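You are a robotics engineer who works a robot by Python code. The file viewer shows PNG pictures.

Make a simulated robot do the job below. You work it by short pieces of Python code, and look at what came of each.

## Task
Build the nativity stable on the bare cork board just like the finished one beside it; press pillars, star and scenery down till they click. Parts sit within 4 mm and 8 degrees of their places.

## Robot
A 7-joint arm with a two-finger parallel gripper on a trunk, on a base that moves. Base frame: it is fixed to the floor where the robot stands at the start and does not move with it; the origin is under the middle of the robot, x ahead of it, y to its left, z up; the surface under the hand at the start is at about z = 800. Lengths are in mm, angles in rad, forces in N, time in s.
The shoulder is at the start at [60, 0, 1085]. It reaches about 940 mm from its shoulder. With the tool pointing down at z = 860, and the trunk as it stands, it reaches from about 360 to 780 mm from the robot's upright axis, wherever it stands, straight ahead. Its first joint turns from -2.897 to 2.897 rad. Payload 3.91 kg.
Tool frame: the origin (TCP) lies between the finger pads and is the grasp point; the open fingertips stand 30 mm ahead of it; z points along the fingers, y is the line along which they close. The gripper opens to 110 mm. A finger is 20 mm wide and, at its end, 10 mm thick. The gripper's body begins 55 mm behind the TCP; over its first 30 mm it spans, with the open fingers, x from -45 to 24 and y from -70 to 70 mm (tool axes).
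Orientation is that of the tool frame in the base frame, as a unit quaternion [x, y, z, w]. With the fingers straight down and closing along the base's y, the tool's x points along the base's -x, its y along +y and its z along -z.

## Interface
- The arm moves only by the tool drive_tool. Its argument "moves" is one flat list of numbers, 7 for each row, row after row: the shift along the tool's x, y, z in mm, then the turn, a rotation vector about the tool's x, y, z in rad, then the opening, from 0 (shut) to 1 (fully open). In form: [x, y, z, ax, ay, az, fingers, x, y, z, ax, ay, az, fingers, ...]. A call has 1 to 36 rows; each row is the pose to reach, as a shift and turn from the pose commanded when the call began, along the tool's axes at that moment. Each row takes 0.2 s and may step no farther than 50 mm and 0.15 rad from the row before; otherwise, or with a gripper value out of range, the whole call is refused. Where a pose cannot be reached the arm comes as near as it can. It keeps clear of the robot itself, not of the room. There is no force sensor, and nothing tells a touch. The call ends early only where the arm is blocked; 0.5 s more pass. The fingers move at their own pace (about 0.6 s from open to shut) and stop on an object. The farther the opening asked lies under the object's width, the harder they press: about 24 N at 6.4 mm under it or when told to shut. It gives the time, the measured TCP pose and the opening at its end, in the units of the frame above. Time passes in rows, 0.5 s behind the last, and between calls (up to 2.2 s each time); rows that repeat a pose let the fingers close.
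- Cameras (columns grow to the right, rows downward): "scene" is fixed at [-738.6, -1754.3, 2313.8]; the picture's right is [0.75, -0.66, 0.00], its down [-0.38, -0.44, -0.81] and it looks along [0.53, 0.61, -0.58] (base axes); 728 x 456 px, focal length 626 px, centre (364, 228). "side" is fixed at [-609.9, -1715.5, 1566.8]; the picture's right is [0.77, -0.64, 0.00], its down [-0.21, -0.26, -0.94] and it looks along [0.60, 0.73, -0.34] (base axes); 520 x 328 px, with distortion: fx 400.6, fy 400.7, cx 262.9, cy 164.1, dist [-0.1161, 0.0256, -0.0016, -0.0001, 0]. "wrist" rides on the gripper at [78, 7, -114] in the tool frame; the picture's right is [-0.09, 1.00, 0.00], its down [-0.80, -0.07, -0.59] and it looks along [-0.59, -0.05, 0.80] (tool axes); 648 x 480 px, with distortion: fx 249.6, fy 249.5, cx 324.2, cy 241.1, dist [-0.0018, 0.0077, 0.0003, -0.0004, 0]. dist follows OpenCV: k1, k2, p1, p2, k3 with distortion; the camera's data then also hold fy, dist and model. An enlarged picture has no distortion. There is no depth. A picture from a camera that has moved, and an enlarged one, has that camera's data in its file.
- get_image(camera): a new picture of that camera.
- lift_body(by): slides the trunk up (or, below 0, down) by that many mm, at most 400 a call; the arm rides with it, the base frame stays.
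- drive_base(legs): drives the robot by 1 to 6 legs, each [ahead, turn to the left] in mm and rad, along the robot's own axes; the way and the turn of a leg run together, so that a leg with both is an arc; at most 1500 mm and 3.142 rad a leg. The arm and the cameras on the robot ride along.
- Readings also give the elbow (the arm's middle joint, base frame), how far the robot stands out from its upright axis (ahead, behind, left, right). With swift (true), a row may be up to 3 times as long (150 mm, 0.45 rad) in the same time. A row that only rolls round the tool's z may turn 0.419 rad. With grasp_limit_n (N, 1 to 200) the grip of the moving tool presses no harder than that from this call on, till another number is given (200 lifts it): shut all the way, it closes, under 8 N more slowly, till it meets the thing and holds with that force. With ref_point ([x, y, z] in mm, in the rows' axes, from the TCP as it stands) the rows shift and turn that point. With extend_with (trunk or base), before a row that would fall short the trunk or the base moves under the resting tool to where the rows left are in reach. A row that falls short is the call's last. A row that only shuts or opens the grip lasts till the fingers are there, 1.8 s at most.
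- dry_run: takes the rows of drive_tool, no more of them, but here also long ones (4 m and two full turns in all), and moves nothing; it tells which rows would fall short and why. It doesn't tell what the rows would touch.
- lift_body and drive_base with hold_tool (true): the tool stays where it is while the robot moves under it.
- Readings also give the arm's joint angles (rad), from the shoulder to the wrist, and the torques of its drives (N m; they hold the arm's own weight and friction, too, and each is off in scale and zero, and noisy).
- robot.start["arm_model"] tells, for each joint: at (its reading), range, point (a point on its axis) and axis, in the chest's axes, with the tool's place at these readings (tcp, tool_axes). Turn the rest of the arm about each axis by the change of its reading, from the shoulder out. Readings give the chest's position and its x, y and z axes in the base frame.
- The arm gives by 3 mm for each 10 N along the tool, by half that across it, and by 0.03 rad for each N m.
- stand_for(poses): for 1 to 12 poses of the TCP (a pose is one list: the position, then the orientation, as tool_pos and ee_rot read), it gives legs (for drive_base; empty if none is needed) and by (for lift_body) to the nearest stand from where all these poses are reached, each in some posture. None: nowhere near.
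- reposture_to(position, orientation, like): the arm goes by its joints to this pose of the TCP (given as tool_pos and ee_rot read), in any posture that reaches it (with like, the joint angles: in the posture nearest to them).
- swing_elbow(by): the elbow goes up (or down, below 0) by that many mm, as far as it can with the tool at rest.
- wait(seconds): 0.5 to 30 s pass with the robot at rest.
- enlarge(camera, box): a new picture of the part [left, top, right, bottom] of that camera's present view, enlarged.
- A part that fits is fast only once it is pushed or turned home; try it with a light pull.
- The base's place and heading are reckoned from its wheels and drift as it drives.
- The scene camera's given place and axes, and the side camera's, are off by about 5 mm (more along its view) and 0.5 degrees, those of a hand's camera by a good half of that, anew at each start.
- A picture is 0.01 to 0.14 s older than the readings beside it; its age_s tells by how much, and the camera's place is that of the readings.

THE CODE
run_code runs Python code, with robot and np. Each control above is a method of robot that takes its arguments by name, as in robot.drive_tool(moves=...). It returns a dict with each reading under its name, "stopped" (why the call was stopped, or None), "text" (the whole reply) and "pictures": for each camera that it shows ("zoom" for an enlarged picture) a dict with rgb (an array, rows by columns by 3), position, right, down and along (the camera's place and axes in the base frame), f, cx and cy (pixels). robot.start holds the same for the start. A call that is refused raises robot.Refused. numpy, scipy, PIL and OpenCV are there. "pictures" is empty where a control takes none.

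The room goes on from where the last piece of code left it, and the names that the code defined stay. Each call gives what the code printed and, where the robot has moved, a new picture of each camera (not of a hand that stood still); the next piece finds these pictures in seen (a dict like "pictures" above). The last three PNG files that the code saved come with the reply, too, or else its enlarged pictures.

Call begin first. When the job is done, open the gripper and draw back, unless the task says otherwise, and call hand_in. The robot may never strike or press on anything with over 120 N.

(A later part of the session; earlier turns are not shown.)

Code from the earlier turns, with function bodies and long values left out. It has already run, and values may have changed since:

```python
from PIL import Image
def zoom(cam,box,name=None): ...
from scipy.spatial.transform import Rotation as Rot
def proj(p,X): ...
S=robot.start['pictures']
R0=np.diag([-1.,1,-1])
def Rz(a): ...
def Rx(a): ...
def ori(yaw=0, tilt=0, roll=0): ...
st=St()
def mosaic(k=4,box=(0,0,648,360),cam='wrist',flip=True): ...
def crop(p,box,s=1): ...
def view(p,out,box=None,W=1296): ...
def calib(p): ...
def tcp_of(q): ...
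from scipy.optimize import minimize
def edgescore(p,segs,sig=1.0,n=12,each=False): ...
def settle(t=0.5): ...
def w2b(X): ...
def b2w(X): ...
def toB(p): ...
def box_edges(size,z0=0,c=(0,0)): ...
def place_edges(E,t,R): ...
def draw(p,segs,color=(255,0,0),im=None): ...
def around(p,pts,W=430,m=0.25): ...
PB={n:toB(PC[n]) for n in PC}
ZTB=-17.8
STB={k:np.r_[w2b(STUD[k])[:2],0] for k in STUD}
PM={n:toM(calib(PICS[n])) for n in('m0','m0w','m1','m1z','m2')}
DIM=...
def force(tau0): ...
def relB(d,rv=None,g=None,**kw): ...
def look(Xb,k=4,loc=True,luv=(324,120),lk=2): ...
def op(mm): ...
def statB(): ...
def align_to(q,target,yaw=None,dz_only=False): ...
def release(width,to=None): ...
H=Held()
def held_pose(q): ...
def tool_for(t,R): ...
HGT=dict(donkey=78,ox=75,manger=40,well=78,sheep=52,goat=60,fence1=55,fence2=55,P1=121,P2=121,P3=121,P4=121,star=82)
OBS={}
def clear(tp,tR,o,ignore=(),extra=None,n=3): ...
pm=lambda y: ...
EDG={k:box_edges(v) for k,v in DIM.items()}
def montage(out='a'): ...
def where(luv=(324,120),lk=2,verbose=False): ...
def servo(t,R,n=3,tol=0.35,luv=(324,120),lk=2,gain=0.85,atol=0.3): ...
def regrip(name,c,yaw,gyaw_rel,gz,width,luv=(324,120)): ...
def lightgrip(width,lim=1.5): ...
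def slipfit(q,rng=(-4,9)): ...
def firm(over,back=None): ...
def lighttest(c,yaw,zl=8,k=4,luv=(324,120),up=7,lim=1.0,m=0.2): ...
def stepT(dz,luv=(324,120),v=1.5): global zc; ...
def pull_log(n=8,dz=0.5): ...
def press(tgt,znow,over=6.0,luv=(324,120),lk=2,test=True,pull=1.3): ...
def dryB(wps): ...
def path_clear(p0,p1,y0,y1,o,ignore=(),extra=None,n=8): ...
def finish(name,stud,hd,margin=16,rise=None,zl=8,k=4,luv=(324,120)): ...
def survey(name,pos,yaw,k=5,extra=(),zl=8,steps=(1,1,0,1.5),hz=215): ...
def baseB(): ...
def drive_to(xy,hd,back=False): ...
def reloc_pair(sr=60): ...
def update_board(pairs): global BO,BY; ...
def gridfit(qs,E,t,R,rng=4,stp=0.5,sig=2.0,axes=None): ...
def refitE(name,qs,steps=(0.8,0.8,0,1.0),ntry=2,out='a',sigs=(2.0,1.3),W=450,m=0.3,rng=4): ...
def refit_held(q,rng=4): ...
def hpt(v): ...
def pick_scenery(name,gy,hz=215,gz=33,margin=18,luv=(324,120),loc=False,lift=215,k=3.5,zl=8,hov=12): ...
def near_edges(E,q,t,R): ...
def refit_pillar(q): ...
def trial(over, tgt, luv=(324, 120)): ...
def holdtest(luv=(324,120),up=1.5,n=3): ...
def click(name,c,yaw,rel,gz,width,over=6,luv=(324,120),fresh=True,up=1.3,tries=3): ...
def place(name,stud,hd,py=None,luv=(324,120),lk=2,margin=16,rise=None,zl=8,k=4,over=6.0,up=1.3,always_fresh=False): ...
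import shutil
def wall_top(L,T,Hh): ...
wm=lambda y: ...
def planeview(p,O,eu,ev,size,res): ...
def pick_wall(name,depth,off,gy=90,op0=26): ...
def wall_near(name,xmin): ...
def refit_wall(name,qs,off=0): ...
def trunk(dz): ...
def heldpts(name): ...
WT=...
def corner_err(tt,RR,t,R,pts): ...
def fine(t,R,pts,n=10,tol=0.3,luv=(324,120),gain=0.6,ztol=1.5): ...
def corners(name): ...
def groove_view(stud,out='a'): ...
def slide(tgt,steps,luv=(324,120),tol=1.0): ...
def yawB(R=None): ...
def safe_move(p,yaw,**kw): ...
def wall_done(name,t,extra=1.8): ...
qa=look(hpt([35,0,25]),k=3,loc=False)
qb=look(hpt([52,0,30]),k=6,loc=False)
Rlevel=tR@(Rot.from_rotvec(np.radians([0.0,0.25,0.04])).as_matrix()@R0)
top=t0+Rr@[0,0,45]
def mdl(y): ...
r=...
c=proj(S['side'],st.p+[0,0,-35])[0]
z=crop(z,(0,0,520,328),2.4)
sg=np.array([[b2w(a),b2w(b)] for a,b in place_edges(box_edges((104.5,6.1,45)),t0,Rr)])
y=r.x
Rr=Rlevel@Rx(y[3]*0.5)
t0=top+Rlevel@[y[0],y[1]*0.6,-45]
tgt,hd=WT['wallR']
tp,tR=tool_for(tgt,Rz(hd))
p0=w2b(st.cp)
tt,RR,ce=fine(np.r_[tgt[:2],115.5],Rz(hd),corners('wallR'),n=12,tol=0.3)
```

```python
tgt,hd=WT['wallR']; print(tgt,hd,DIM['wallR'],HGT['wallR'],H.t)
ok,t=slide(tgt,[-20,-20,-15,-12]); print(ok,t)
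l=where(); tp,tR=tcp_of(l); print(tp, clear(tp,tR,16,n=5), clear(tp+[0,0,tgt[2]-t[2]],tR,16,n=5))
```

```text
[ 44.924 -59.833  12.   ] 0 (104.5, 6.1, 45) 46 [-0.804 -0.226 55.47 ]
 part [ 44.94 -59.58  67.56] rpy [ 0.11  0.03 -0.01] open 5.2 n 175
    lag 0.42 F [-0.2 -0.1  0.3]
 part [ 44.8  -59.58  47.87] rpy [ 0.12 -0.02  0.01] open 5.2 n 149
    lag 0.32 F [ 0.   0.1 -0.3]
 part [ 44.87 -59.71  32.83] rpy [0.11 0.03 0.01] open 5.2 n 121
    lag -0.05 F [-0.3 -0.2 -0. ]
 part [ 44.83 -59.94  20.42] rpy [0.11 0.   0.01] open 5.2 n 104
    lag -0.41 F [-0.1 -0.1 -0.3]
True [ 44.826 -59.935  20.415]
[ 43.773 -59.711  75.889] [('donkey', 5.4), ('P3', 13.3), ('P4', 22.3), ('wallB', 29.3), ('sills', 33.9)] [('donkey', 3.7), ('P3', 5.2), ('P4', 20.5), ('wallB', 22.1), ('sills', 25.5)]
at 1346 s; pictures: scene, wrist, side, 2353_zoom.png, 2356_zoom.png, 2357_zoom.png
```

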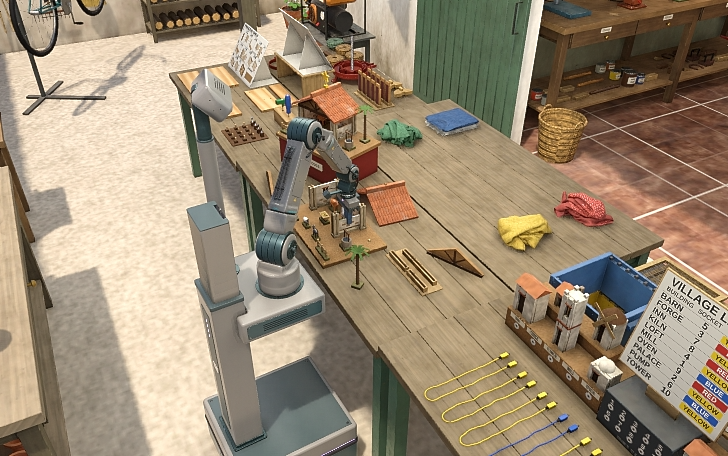

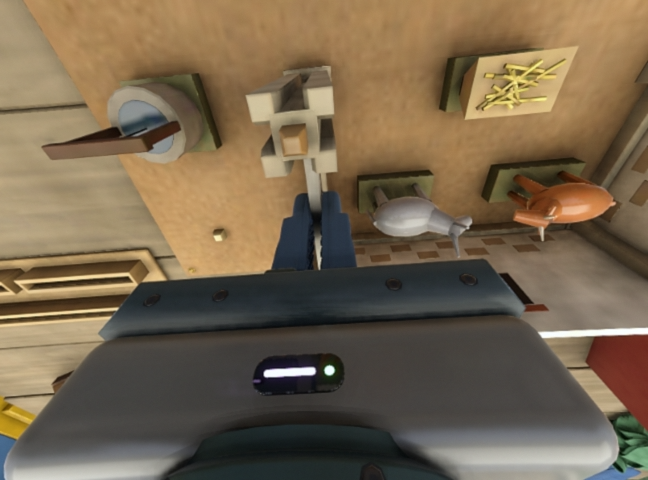

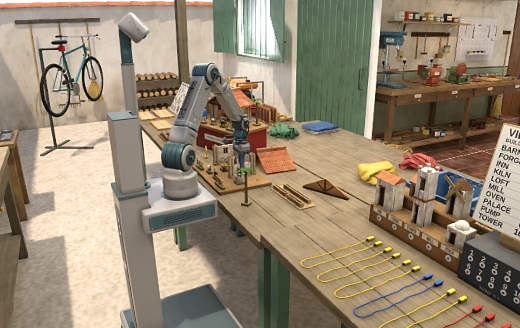

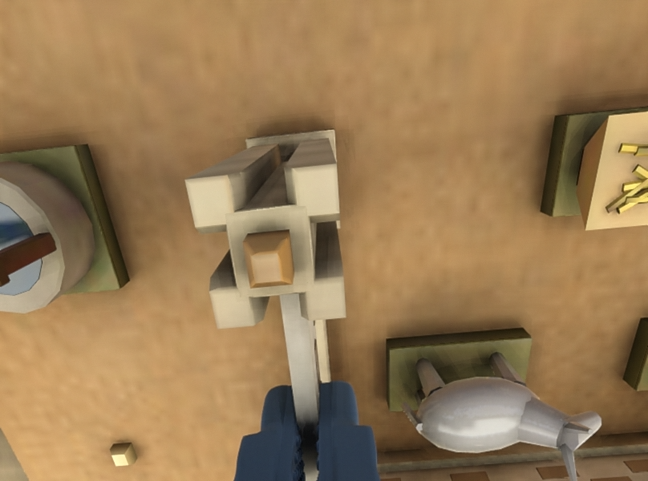

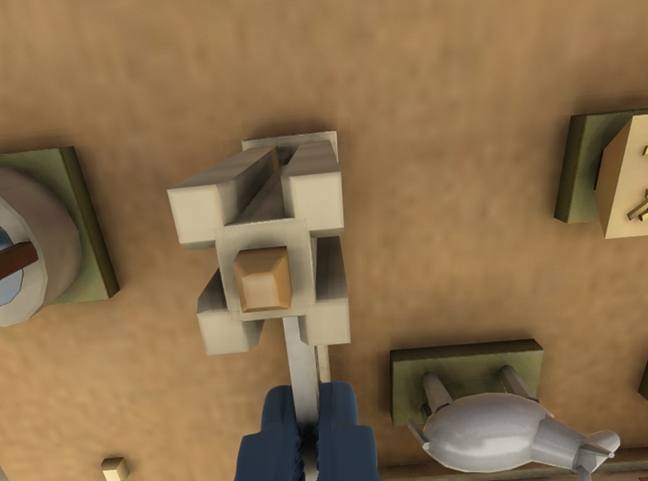

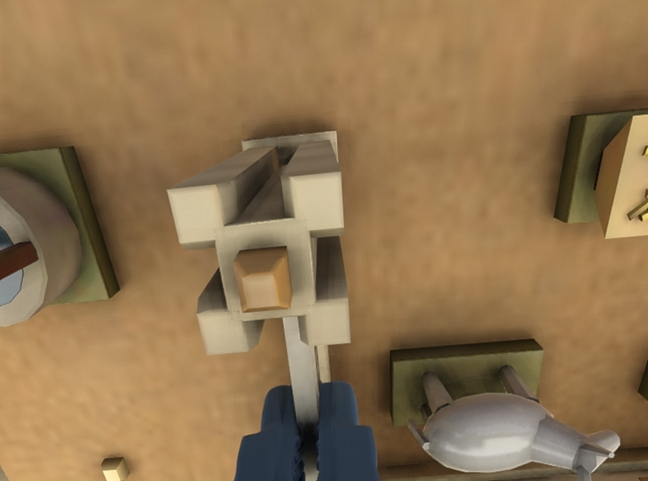

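```python
ok,t=slide(tgt,[-5,-3]); print(ok,t)
assert ok
st.ims=[]
wall_done('wallR',t,extra=0.8); statB()
```

```text
part [ 44.92 -59.79  16.02] rpy [ 0.12 -0.04  0.  ] open 5.2 n 93
    lag 0.60 F [ 0.1  0.1 -0.1]
 part [ 44.93 -59.66  12.3 ] rpy [ 0.12 -0.1   0.  ] open 5.2 n 88
    lag -0.72 F [-0.1 -0.   0.5]
True [ 44.932 -59.657  12.297]
 part [ 44.98 -59.46  11.12] rpy [ 0.1  -0.11 -0.01] open 5.2 n 88
touch F [ 0.5  0.3 -0.8]
released: opening 16.1
loc n 226 res mm 0.04 d [-0.06 -0.7  -0.23] [ 0.02  0.06 -0.03]
TCP_b [ 43.4 -59.3 180.2] cmd [ 44.4 -59.2 179.5] rot err [ 0.42 -0.06  0.17] open 16.1 q [-0.67  0.57 -0.16  1.95  0.14  0.63  0.46]
at 1355 s; pictures: scene, wrist, side, a.png
```

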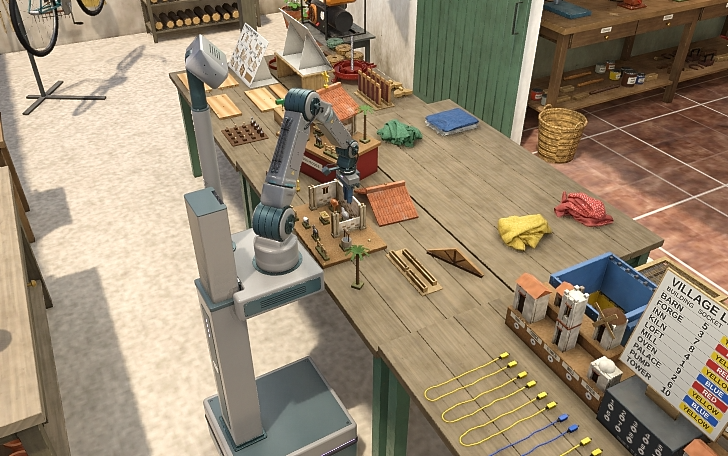

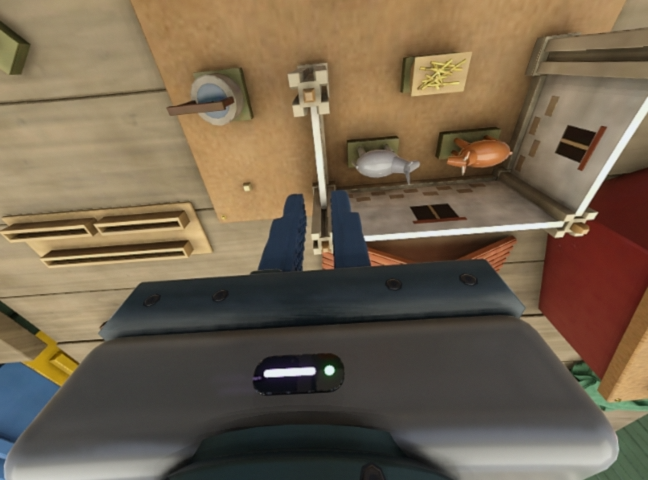

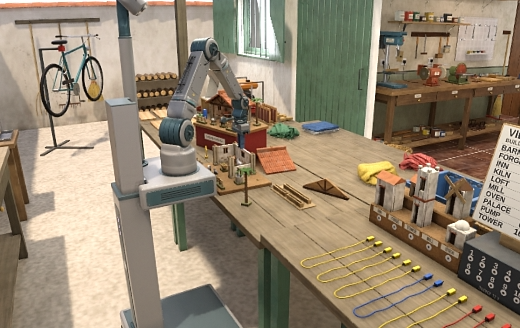

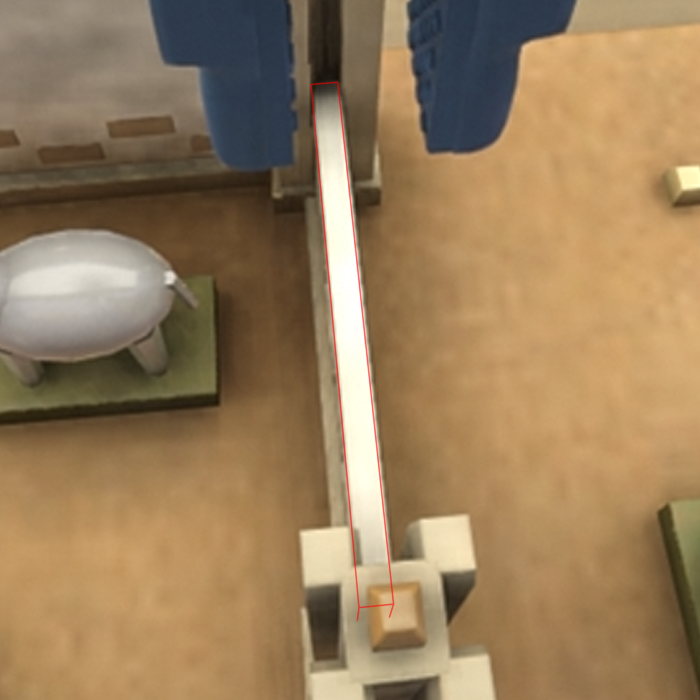

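```python
print(list(PM.keys()),list(PB.keys()))
for k,p in PM.items(): print(k,p['rgb'].shape,p['position'].round(0),p['along'].round(2))
view(PM['m0'],'a',W=1400); view(PM['m1'],'b',W=1400); view(PM['m2'],'c',W=1296); None
```

```text
['m0', 'm0w', 'm1', 'm1z', 'm2'] ['b0', 'c0', 'c1', 'c2', 'c3', 'c4', 'c5', 'c6', 'c7', 'c8', 'c9', 'L0', 'L1', 'R0', 'R1', 'R2', 'm1', 'm2', 'w1', 'p3a', 'p4a', 'p2a', 'f1a', 'p3b', 'wa', 'wb', 'wc']
m0 (960, 1295, 3) [-338.   25.  163.] [ 1.   -0.06  0.02]
m0w (960, 1929, 3) [-338.   25.  163.] [ 1.   -0.06  0.02]
m1 (959, 1296, 3) [-236. -376.  202.] [ 0.54  0.82 -0.2 ]
m1z (960, 1295, 3) [-236. -376.  202.] [ 0.54  0.82 -0.2 ]
m2 (960, 1295, 3) [-261. -344.  383.] [ 0.6   0.75 -0.28]
at 1355 s; pictures: a.png, b.png, c.png
```

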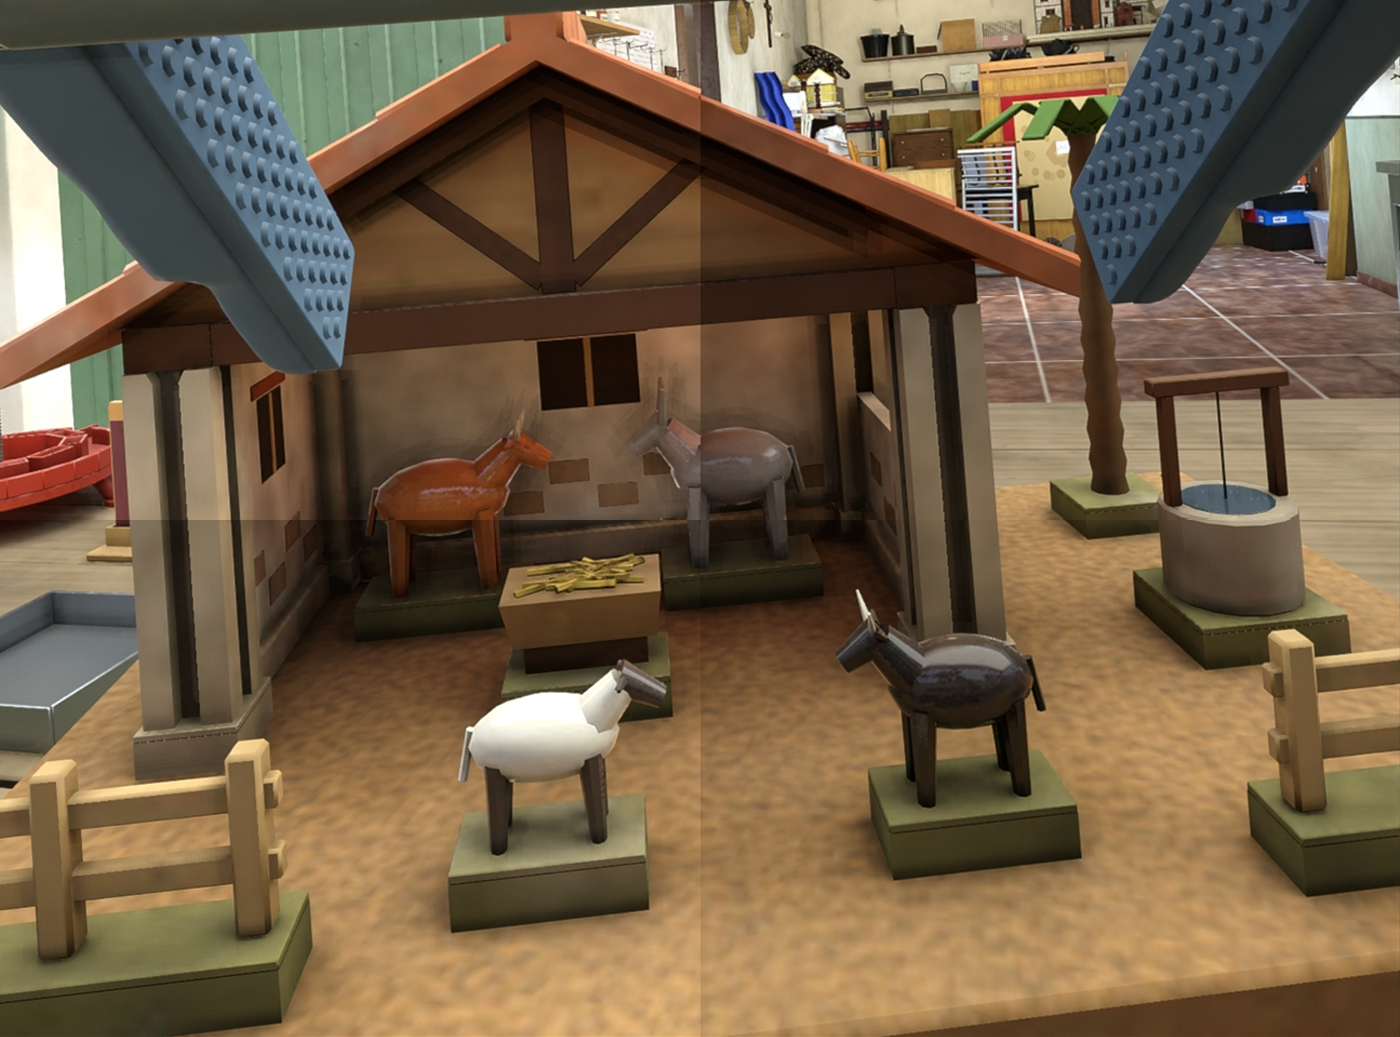

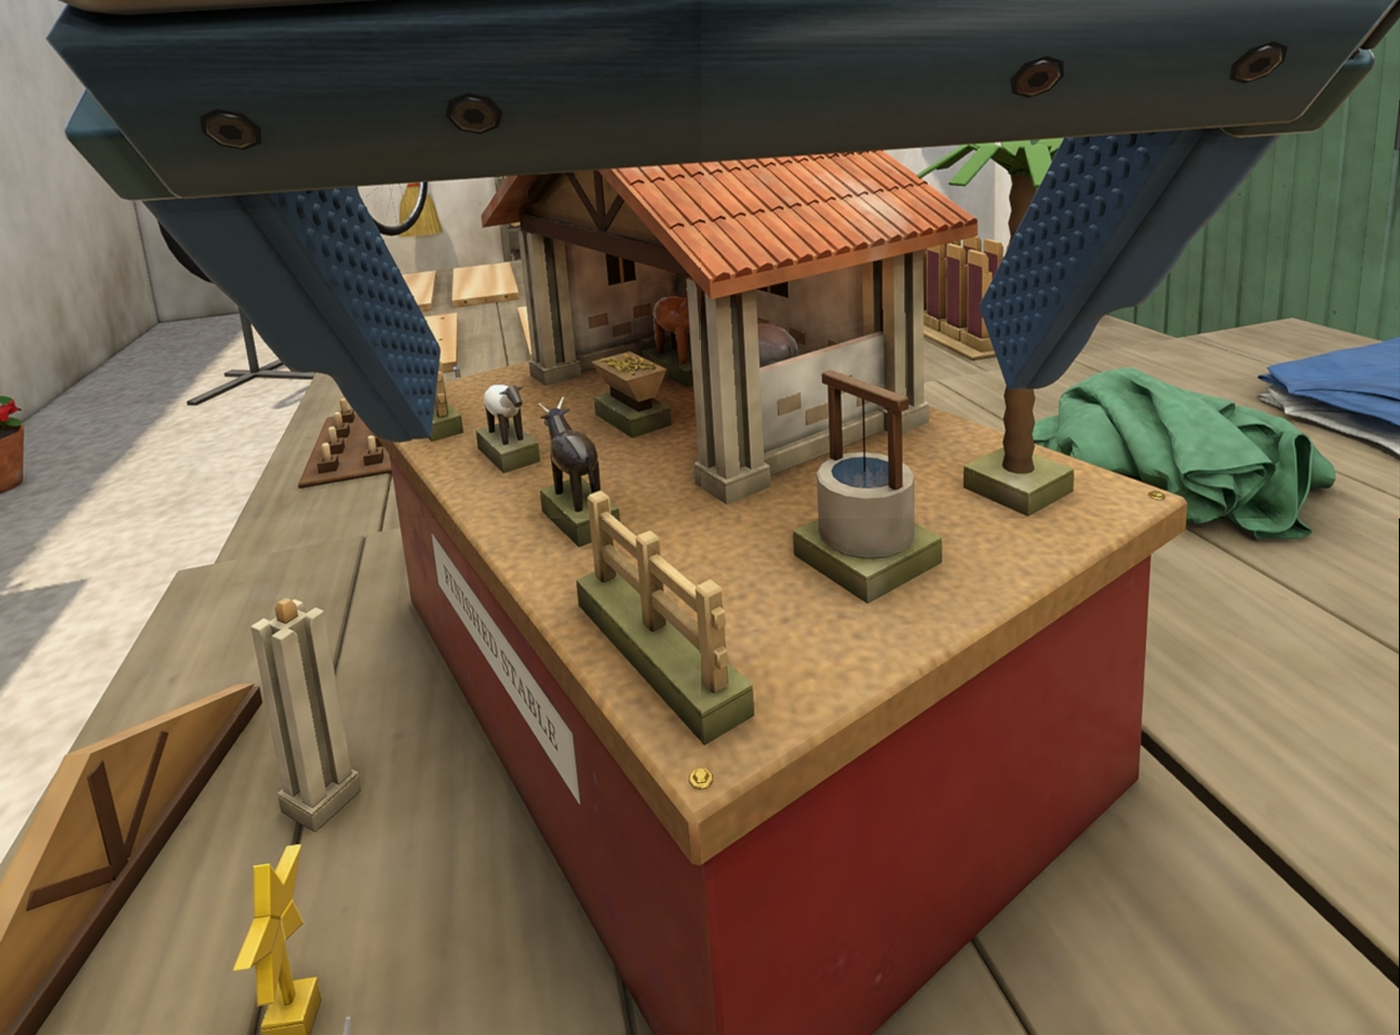

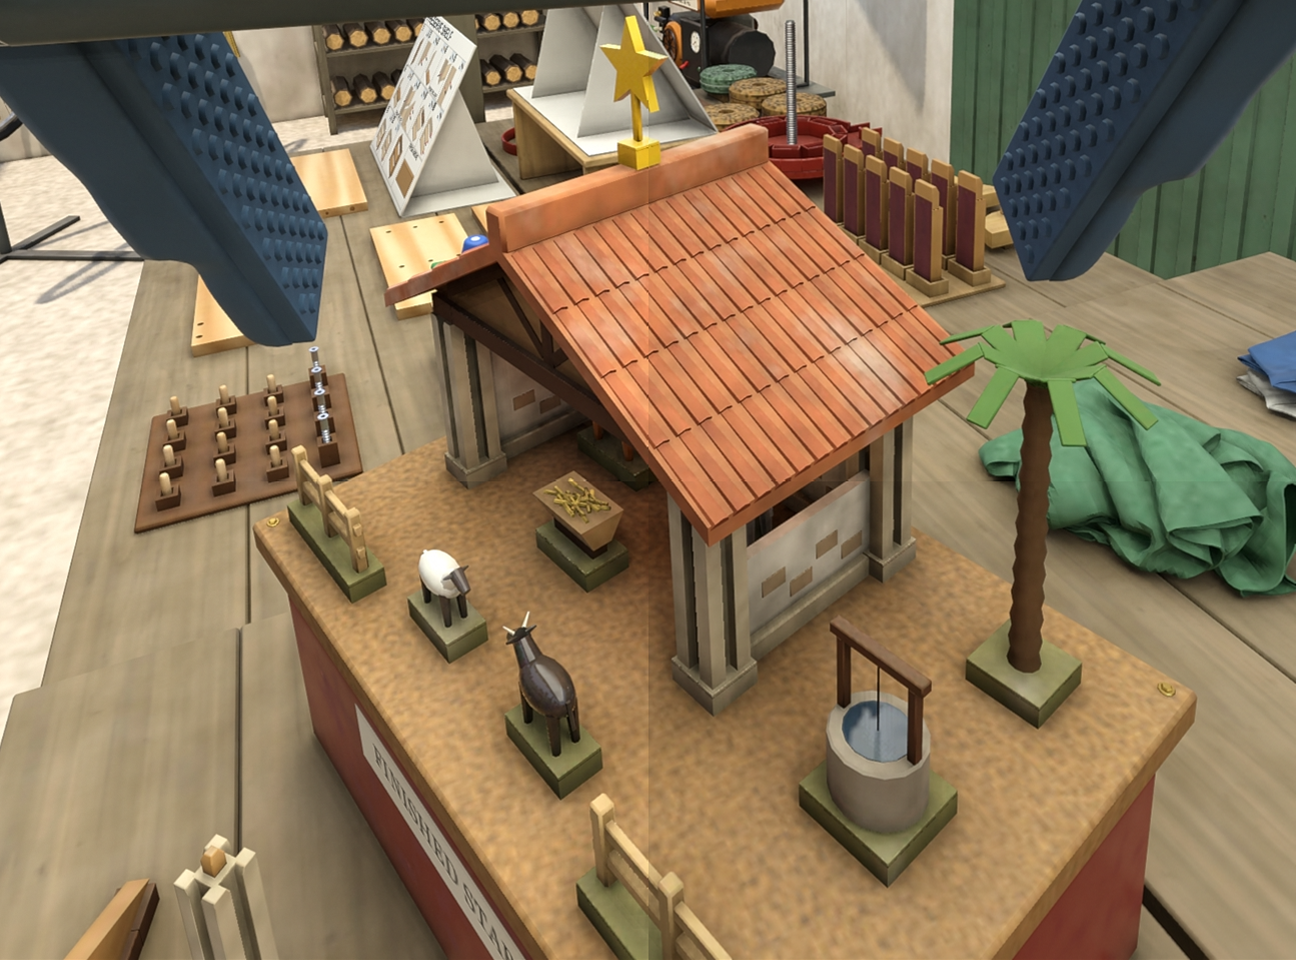

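```python
print(STB)
for nm,s_ in [('P4','pFR'),('P3','pBR'),('P1','pBL'),('P2','pFL')]:
    p=np.r_[STB[s_][:2],136]
    print(nm,clear(p,ori(0),12,(nm,),n=4)); dryB([(p+[0,0,40],ori(0)),(p,ori(0))])
```

```text
{'pBL': array([104.824, 159.966,   0.   ]), 'pBR': array([104.827, -59.812,   0.   ]), 'pFL': array([-15.049, 159.993,   0.   ]), 'pFR': array([-14.979, -59.853,   0.   ]), 'ox': array([ 57.934, 102.977,   0.   ]), 'donkey': array([57.892, -1.867,  0.   ]), 'manger': array([-11.993,  50.062,   0.   ]), 'well': array([  -9.944, -149.789,    0.   ]), 'sheep': array([-91.862,  55.061,   0.   ]), 'goat': array([-91.932, -39.937,   0.   ]), 'fenceL': array([-111.953,  150.013,    0.   ]), 'fenceR': array([-111.926, -144.933,    0.   ]), 'palm': array([  87.818, -154.664,    0.   ])}
P4 [('wallR', 48.1), ('well', 59.0), ('donkey', 69.0), ('goat', 72.4)]
every row is in reach
P3 [('wallB', -1.0), ('wallR', 48.1), ('donkey', 53.1), ('sills', 94.0)]
every row is in reach
P1 [('wallB', -1.0), ('wallL', 3.0), ('ox', 37.7), ('model', 43.0)]
every row is in reach
P2 [('wallL', 3.0), ('ox', 56.8), ('fence2', 92.3), ('sills', 94.1)]
every row is in reach
at 1355 s; pictures: scene, wrist, side
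```

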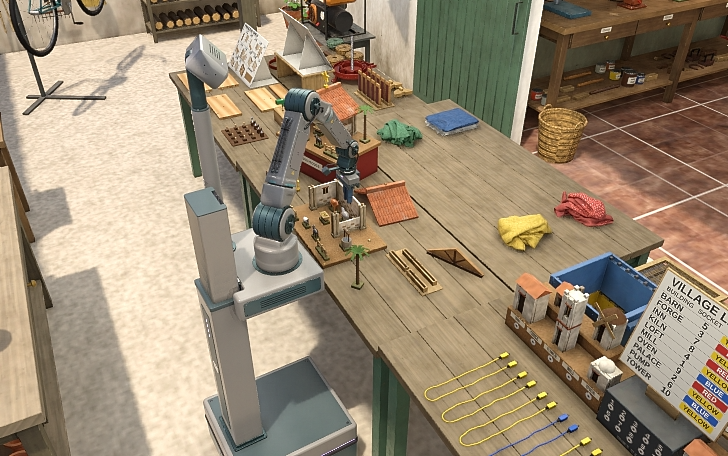

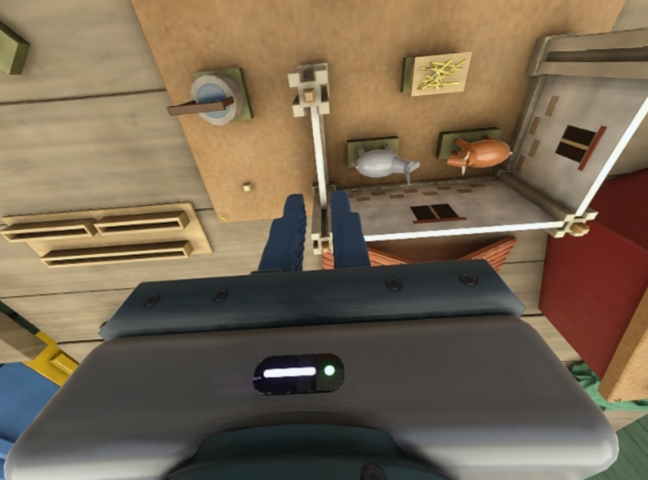

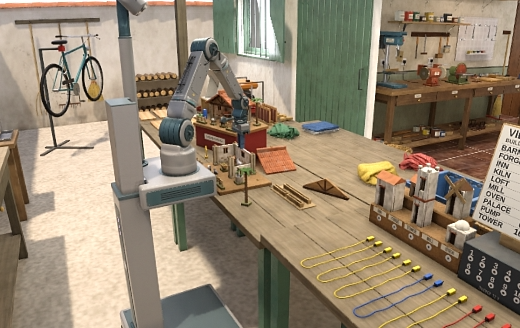

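```python
def toppress(nm,s_,over=8,luv=(324,120)):
    c=np.r_[STB[s_][:2],0]
    safe_move(c+[0,0,175],0,g=op(12),minc=8,v=25); 
    relB([0,0,-18],v=9)
    for i in range(3):
        settle(); l=where(luv); d,dy=align_to(l,c+[0,0,157],0)
        if np.abs(d[:2]).max()<0.4: break
        relB(d*[0.85,0.85,0.85],[0,0,dy*0.8],v=4)
    assert np.abs(d[:2]).max()<1.2
    relB([0,0,d[2]-12],v=4); settle(); l=where(luv); tp,_=tcp_of(l); tau=st.tau.copy(); print(nm,'above',(tp-c).round(2))
    h=tp[2]-140.2
    relB([(c-tp)[0]*.7,(c-tp)[1]*.7,-h-over],v=1.5); settle(); tp,_=tcp_of(where(luv)); print('  pressed',(tp-c).round(2),'F',force(tau).round(1))
    q=look(c+[0,0,110],k=4,loc=False); st.ims.append(around(q,c+np.array([[-22,-22,110],[22,22,110]]),350,0.1)['rgb'])
    relB([0,0,over+2],v=1.5); relB([0,0,33],v=8)
st.ims=[]; st.yaw=yawB()
toppress('P4','pFR'); toppress('P3','pBR'); montage()
```

```text
P4 above [  1.03  -0.19 145.2 ]
  pressed [  0.95   0.48 140.57] F [ 3.3 -0.3 14.2]
P3 above [  0.44   0.19 144.81]
  pressed [ -0.16  -0.34 140.24] F [ 5.6  1.6 12.4]
at 1378 s; pictures: scene, wrist, side, a.png
```

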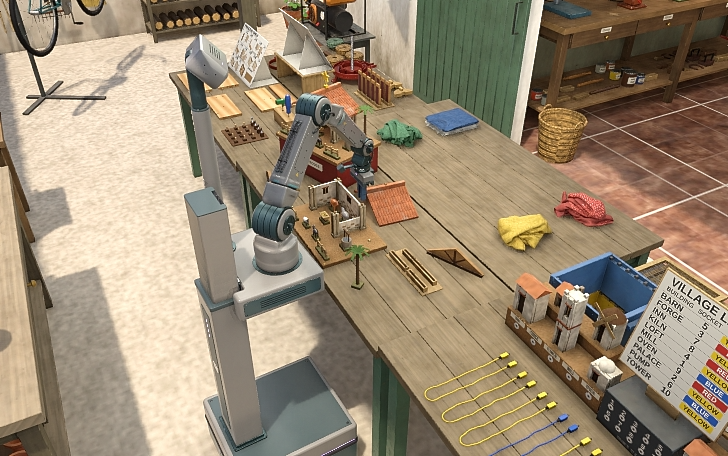

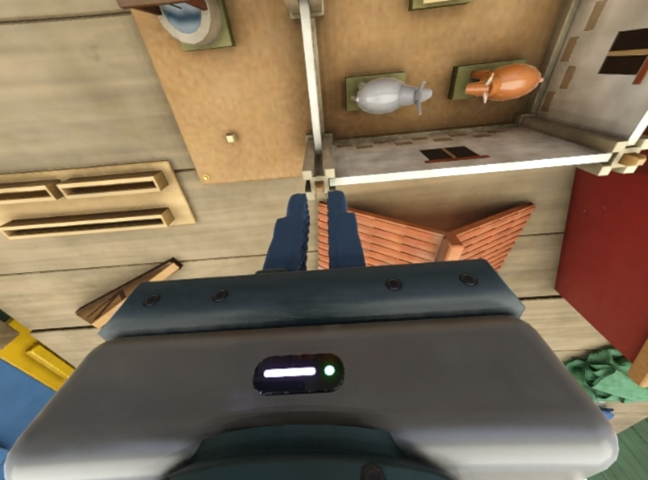

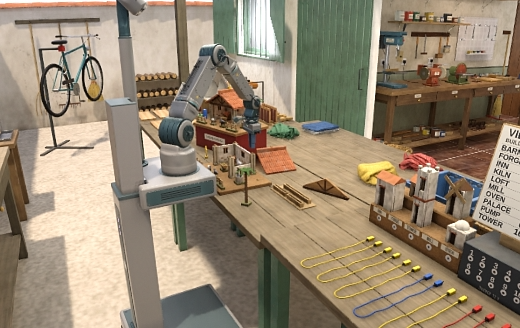

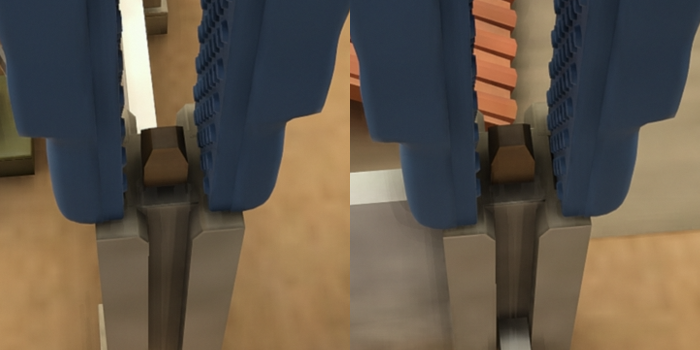

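```python
c=np.r_[STB['pBR'][:2],0]
print(clear(c+[0,0,116],ori(90),38,('P3',),n=4)); dryB([(c+[0,0,175],ori(45)),(c+[0,0,175],ori(90)),(c+[0,0,116],ori(90))]); dryB([(c+[0,0,175],ori(-45)),(c+[0,0,175],ori(-90)),(c+[0,0,116],ori(-90))])
print(EDG['P3'].shape, DIM['P3'])
safe_move(c+[0,0,175],90,g=op(38)); statB()
l=where(verbose=True)
```

```text
[('wallB', 16.0), ('wallR', 28.0), ('donkey', 31.9), ('P4', 69.9)]
every row is in reach
every row is in reach
(32, 4, 3) (28, 28, 12)
TCP_b [103.4 -60.  175.7] cmd [104.8 -59.8 175. ] rot err [0.25 0.05 0.22] open 38.4 q [-0.28  0.68  0.26  1.76 -0.25  0.73 -0.86]
loc n 155 res mm 0.05 d [-0.72  0.01 -0.23] [-0.13  0.16 -0.06]
at 1382 s; pictures: scene, wrist, side, 2425_zoom.png
```

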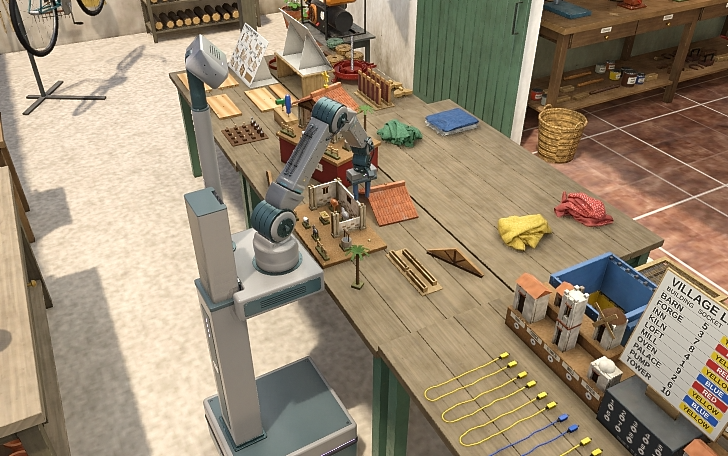

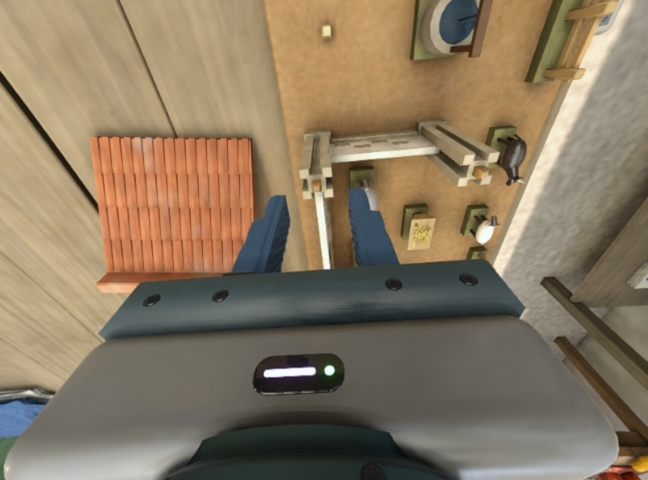

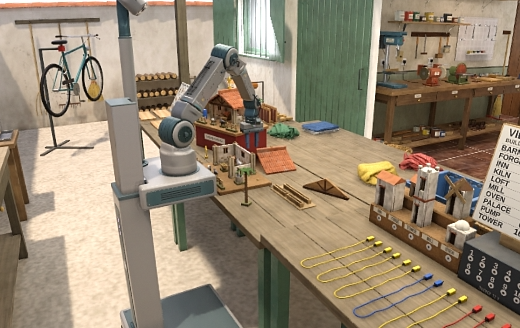

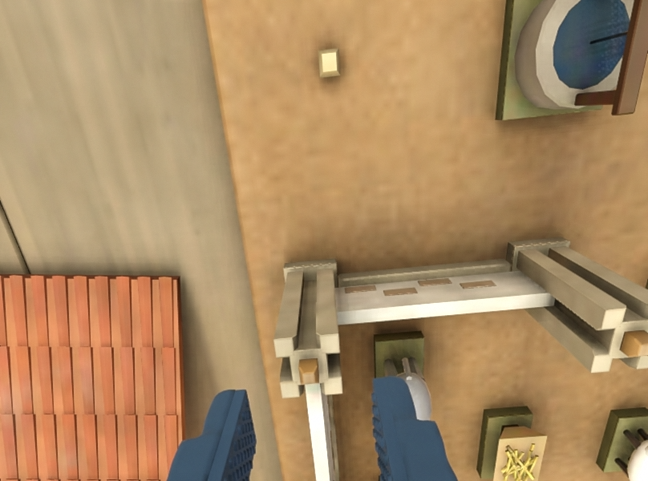

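```python
luv=(380,110)
regrip('P3',c,90,0,114,24,luv=luv)
r_=holdtest(luv,up=1.2); print(r_)
```

```text
align [-0.15  0.8  -3.81] 0.02
align [-0.61 -0.38 -0.56] 0.0
in tool [  1.06  -0.48 113.37]
grip: opening 23.4
gripped part [105.07 -60.14   0.73] rpy [-0.01  0.03 89.98] open 23.3 n 138
holdtest at [105.08 -60.14   0.78] [-0.04  0.01 89.97] rose -0.04 F -1.0 HOLDS
True
at 1394 s; pictures: scene, wrist, side, 2441_zoom.png, 2443_zoom.png, 2450_zoom.png
```

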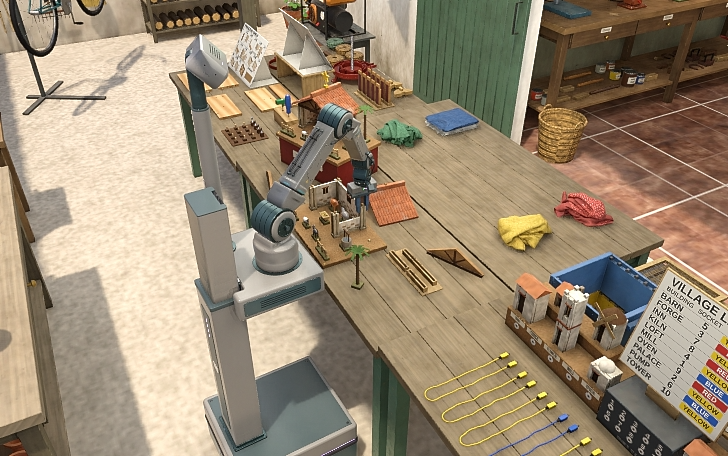

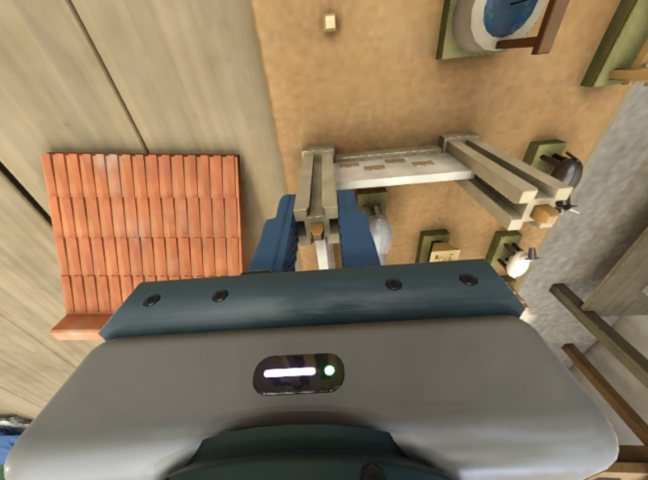

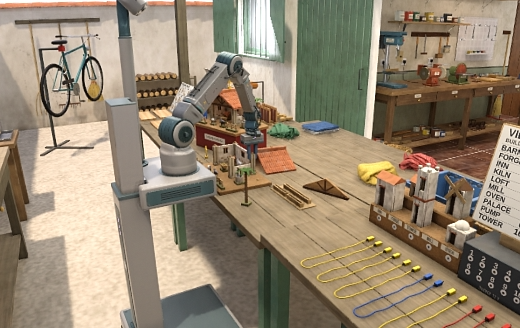

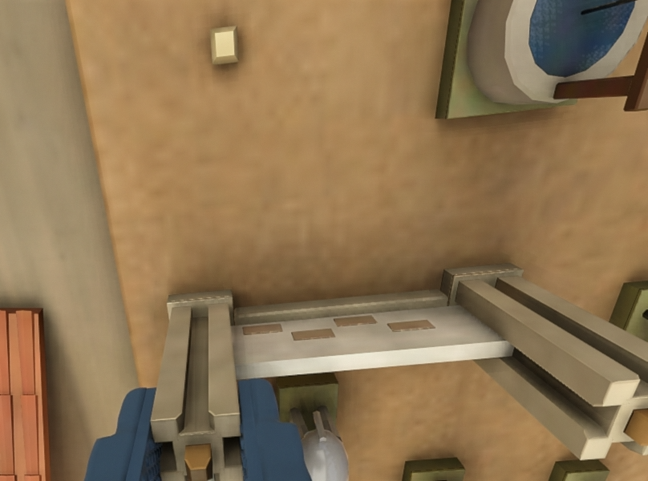

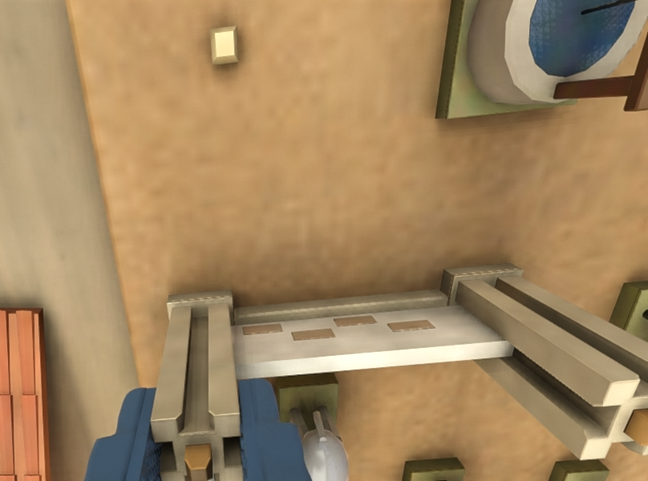

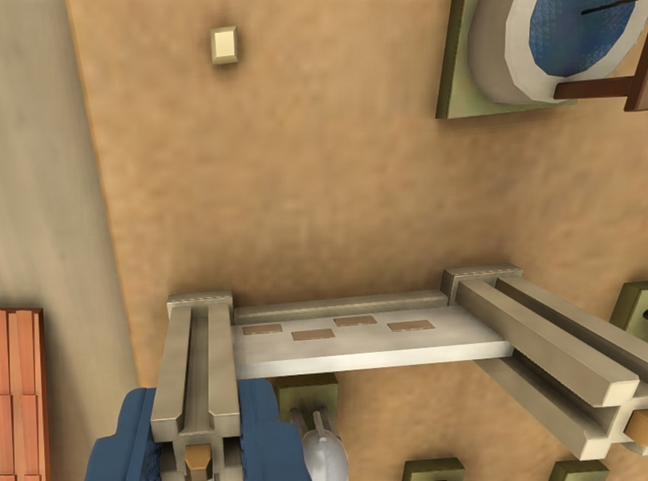

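```python
relB([0,0,-0.7],v=1); release(24,38); relB([0,0,20],v=7); relB([0,0,42],v=15); st.yaw=yawB()
safe_move(c+[0,0,178],0)
def toppress(nm,s_,over=7.5,luv=(324,120),radial=0.5):
    c=np.r_[STB[s_][:2],0]; u=c[:2]-baseB()[0]; u/=np.linalg.norm(u)
    safe_move(c+[0,0,175],0,g=op(12),minc=8,v=25); 
    relB([0,0,-18],v=9)
    for i in range(3):
        settle(); l=where(luv); d,dy=align_to(l,c+[0,0,157],0)
        if np.abs(d[:2]).max()<0.4: break
        relB(d*[0.85,0.85,0.85],[0,0,dy*0.8],v=4)
    assert np.abs(d[:2]).max()<1.2 and l['loc']>20
    relB([0,0,d[2]-12],v=4); settle(); l=where(luv); tp,_=tcp_of(l); tau=st.tau.copy(); print(nm,'above',(tp-c).round(2))
    h=tp[2]-140.2
    relB([(c-tp)[0]*.5,(c-tp)[1]*.5,-h],v=1.5); relB([u[0]*radial,u[1]*radial,-over],v=1.5); settle(); tp,_=tcp_of(where(luv)); print('  pressed',(tp-c).round(2),'F',force(tau).round(1))
    q=look(c+[0,0,110],k=4,loc=False); st.ims.append(around(q,c+np.array([[-22,-22,110],[22,22,110]]),350,0.1)['rgb'])
    relB([-u[0]*radial,-u[1]*radial,over],v=1.5); relB([0,0,2],v=2); relB([0,0,33],v=8)
st.ims=[]
toppress('P1','pBL',luv=(260,120)); toppress('P2','pFL',luv=(260,120)); montage()
```

```text
released: opening 37.9
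P1 above [ -0.54  -0.43 144.61]
  pressed [ -0.02   0.73 140.29] F [1.1 0.9 9.1]
P2 above [ -0.7   -0.21 145.18]
  pressed [ -0.5    0.56 140.52] F [ 1.5  1.7 11.9]
at 1424 s; pictures: scene, wrist, side, a.png
```

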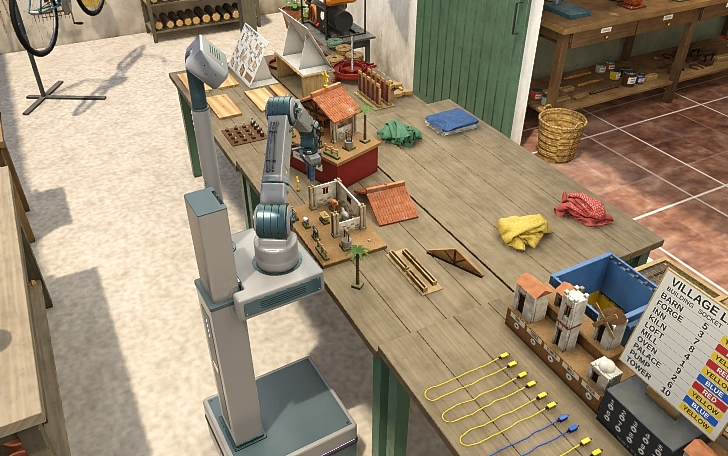

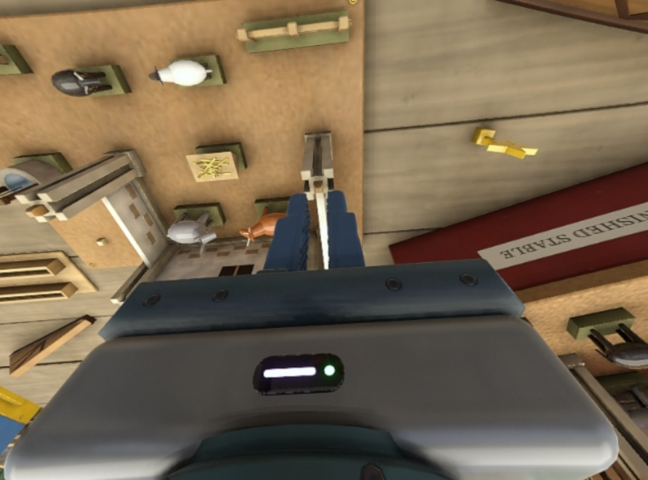

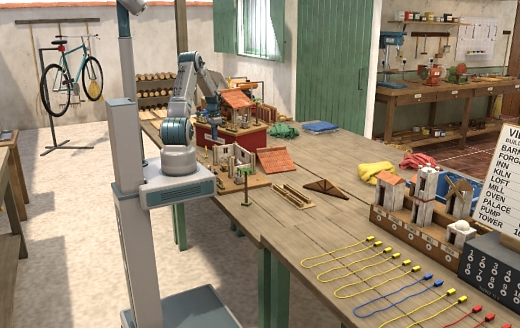

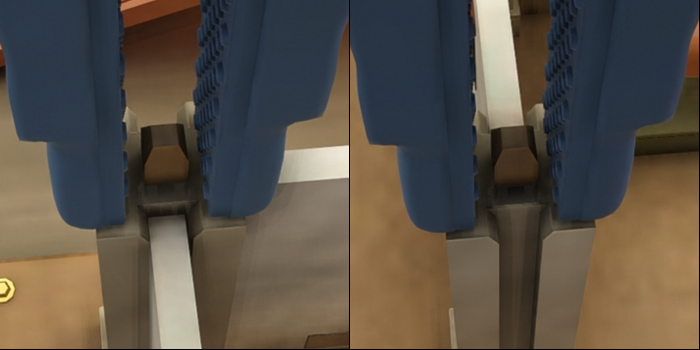

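```python
safe_move([-15,100,250],0,g=op(60))
G=np.array([317,-415,-17.8]); n=np.array([np.cos(np.radians(24)),np.sin(np.radians(24)),0]); a=np.array([np.cos(np.radians(-66)),np.sin(np.radians(-66)),0])
safe_move([150,-250,250],15)
p1=G-n*90+[0,0,170]
safe_move(p1,24); settle(); statB()
PB['g0']=toB(calib(mosaic(3,(0,0,648,320)))); view(PB['g0'],'a',W=1600)
print(dryB([(G+[0,0,170],ori(-20)),(G+[0,0,170],ori(-66)),(G+[0,0,75],ori(-66))]),dryB([(G+[0,0,170],ori(70)),(G+[0,0,170],ori(114)),(G+[0,0,75],ori(114))]))
```

```text
TCP_b [ 235.6 -451.5  152.6] cmd [ 234.8 -451.6  152.2] rot err [0.44 0.16 0.08] open 60.1 q [ 0.18  0.87 -0.13  1.43  0.14  0.85 -0.74]
every row is in reach
every row is in reach
True True
at 1430 s; pictures: scene, wrist, side, a.png
```

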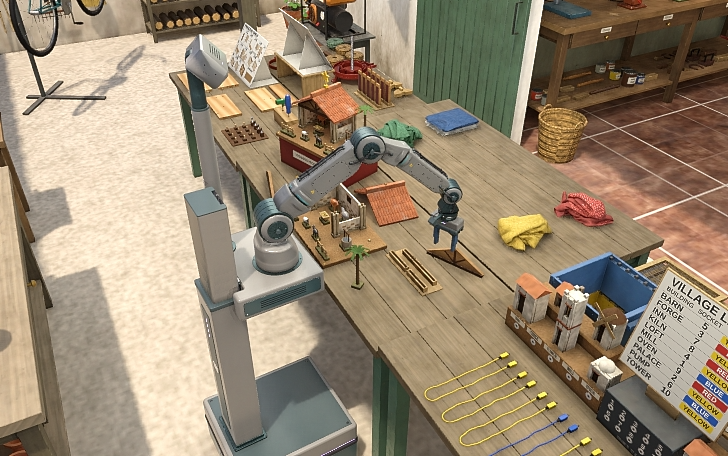

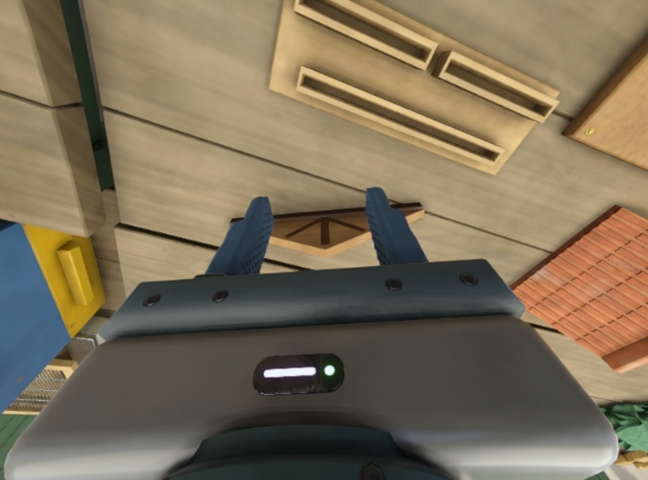

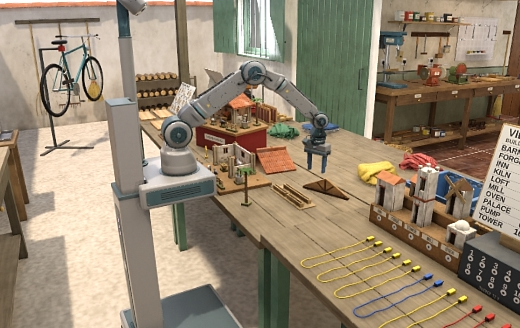

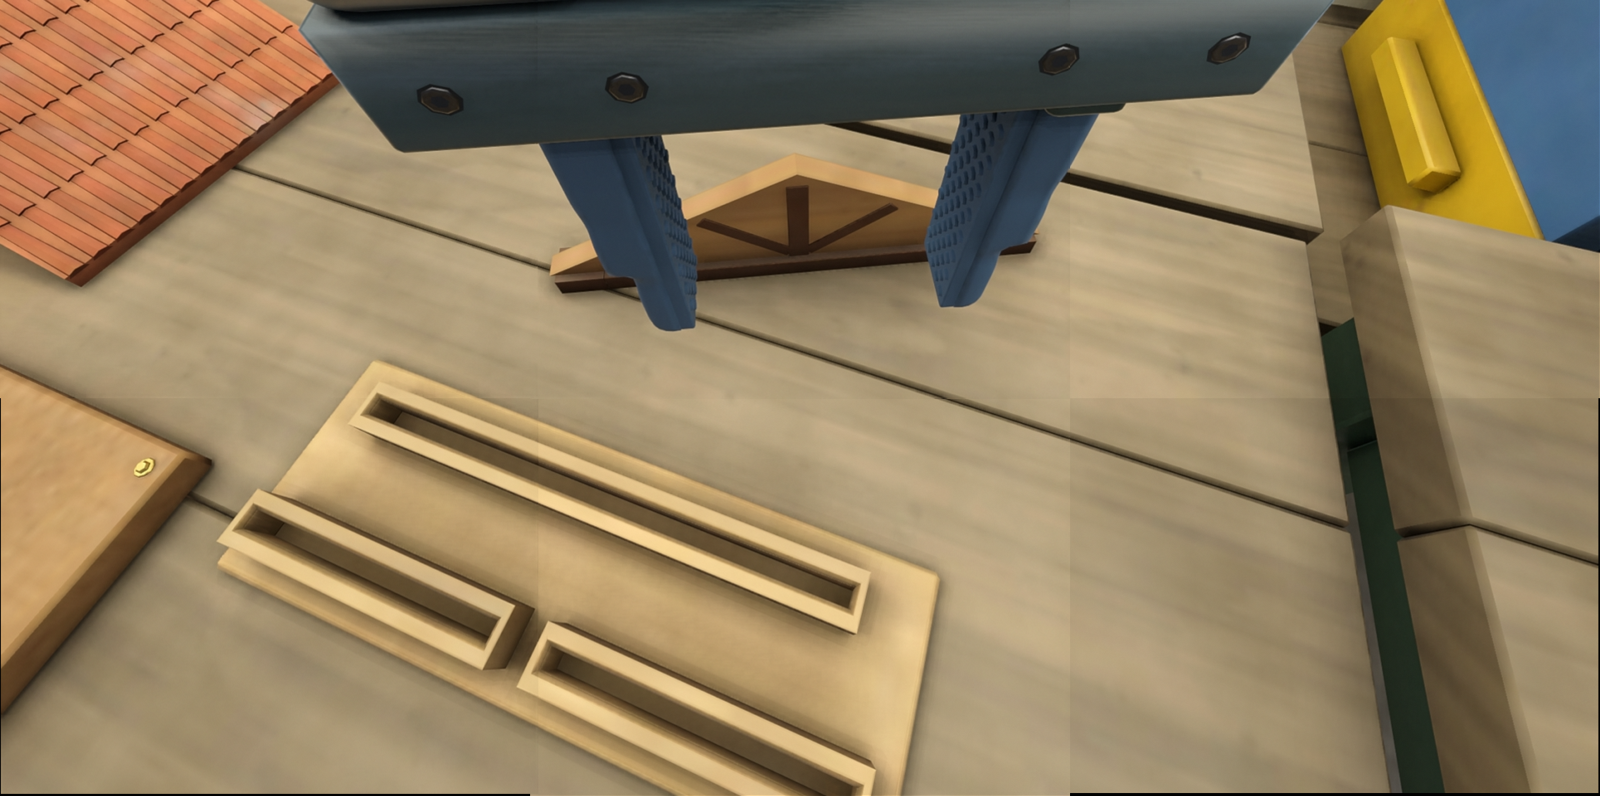

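```python
safe_move(G+n*10+[0,0,135],24,g=1.0); settle()
PB['g1']=toB(calib(mosaic(3,(108,60,540,300)))); view(PB['g1'],'a',W=1296)
safe_move(G+a*0+n*25+[0,0,135],-66); settle()
PB['g2']=toB(calib(mosaic(3,(216,0,432,320)))); 
safe_move(G-n*25+[0,0,135],24); safe_move(G+n*25+[0,0,135],114); settle()
PB['g3']=toB(calib(mosaic(3,(216,0,432,320))))
st.ims=[PB['g2']['rgb'],PB['g3']['rgb']]; montage('b'); print(PB['g2']['rgb'].shape)
```

```text
(958, 648, 3)
at 1443 s; pictures: scene, wrist, side, a.png, b.png
```

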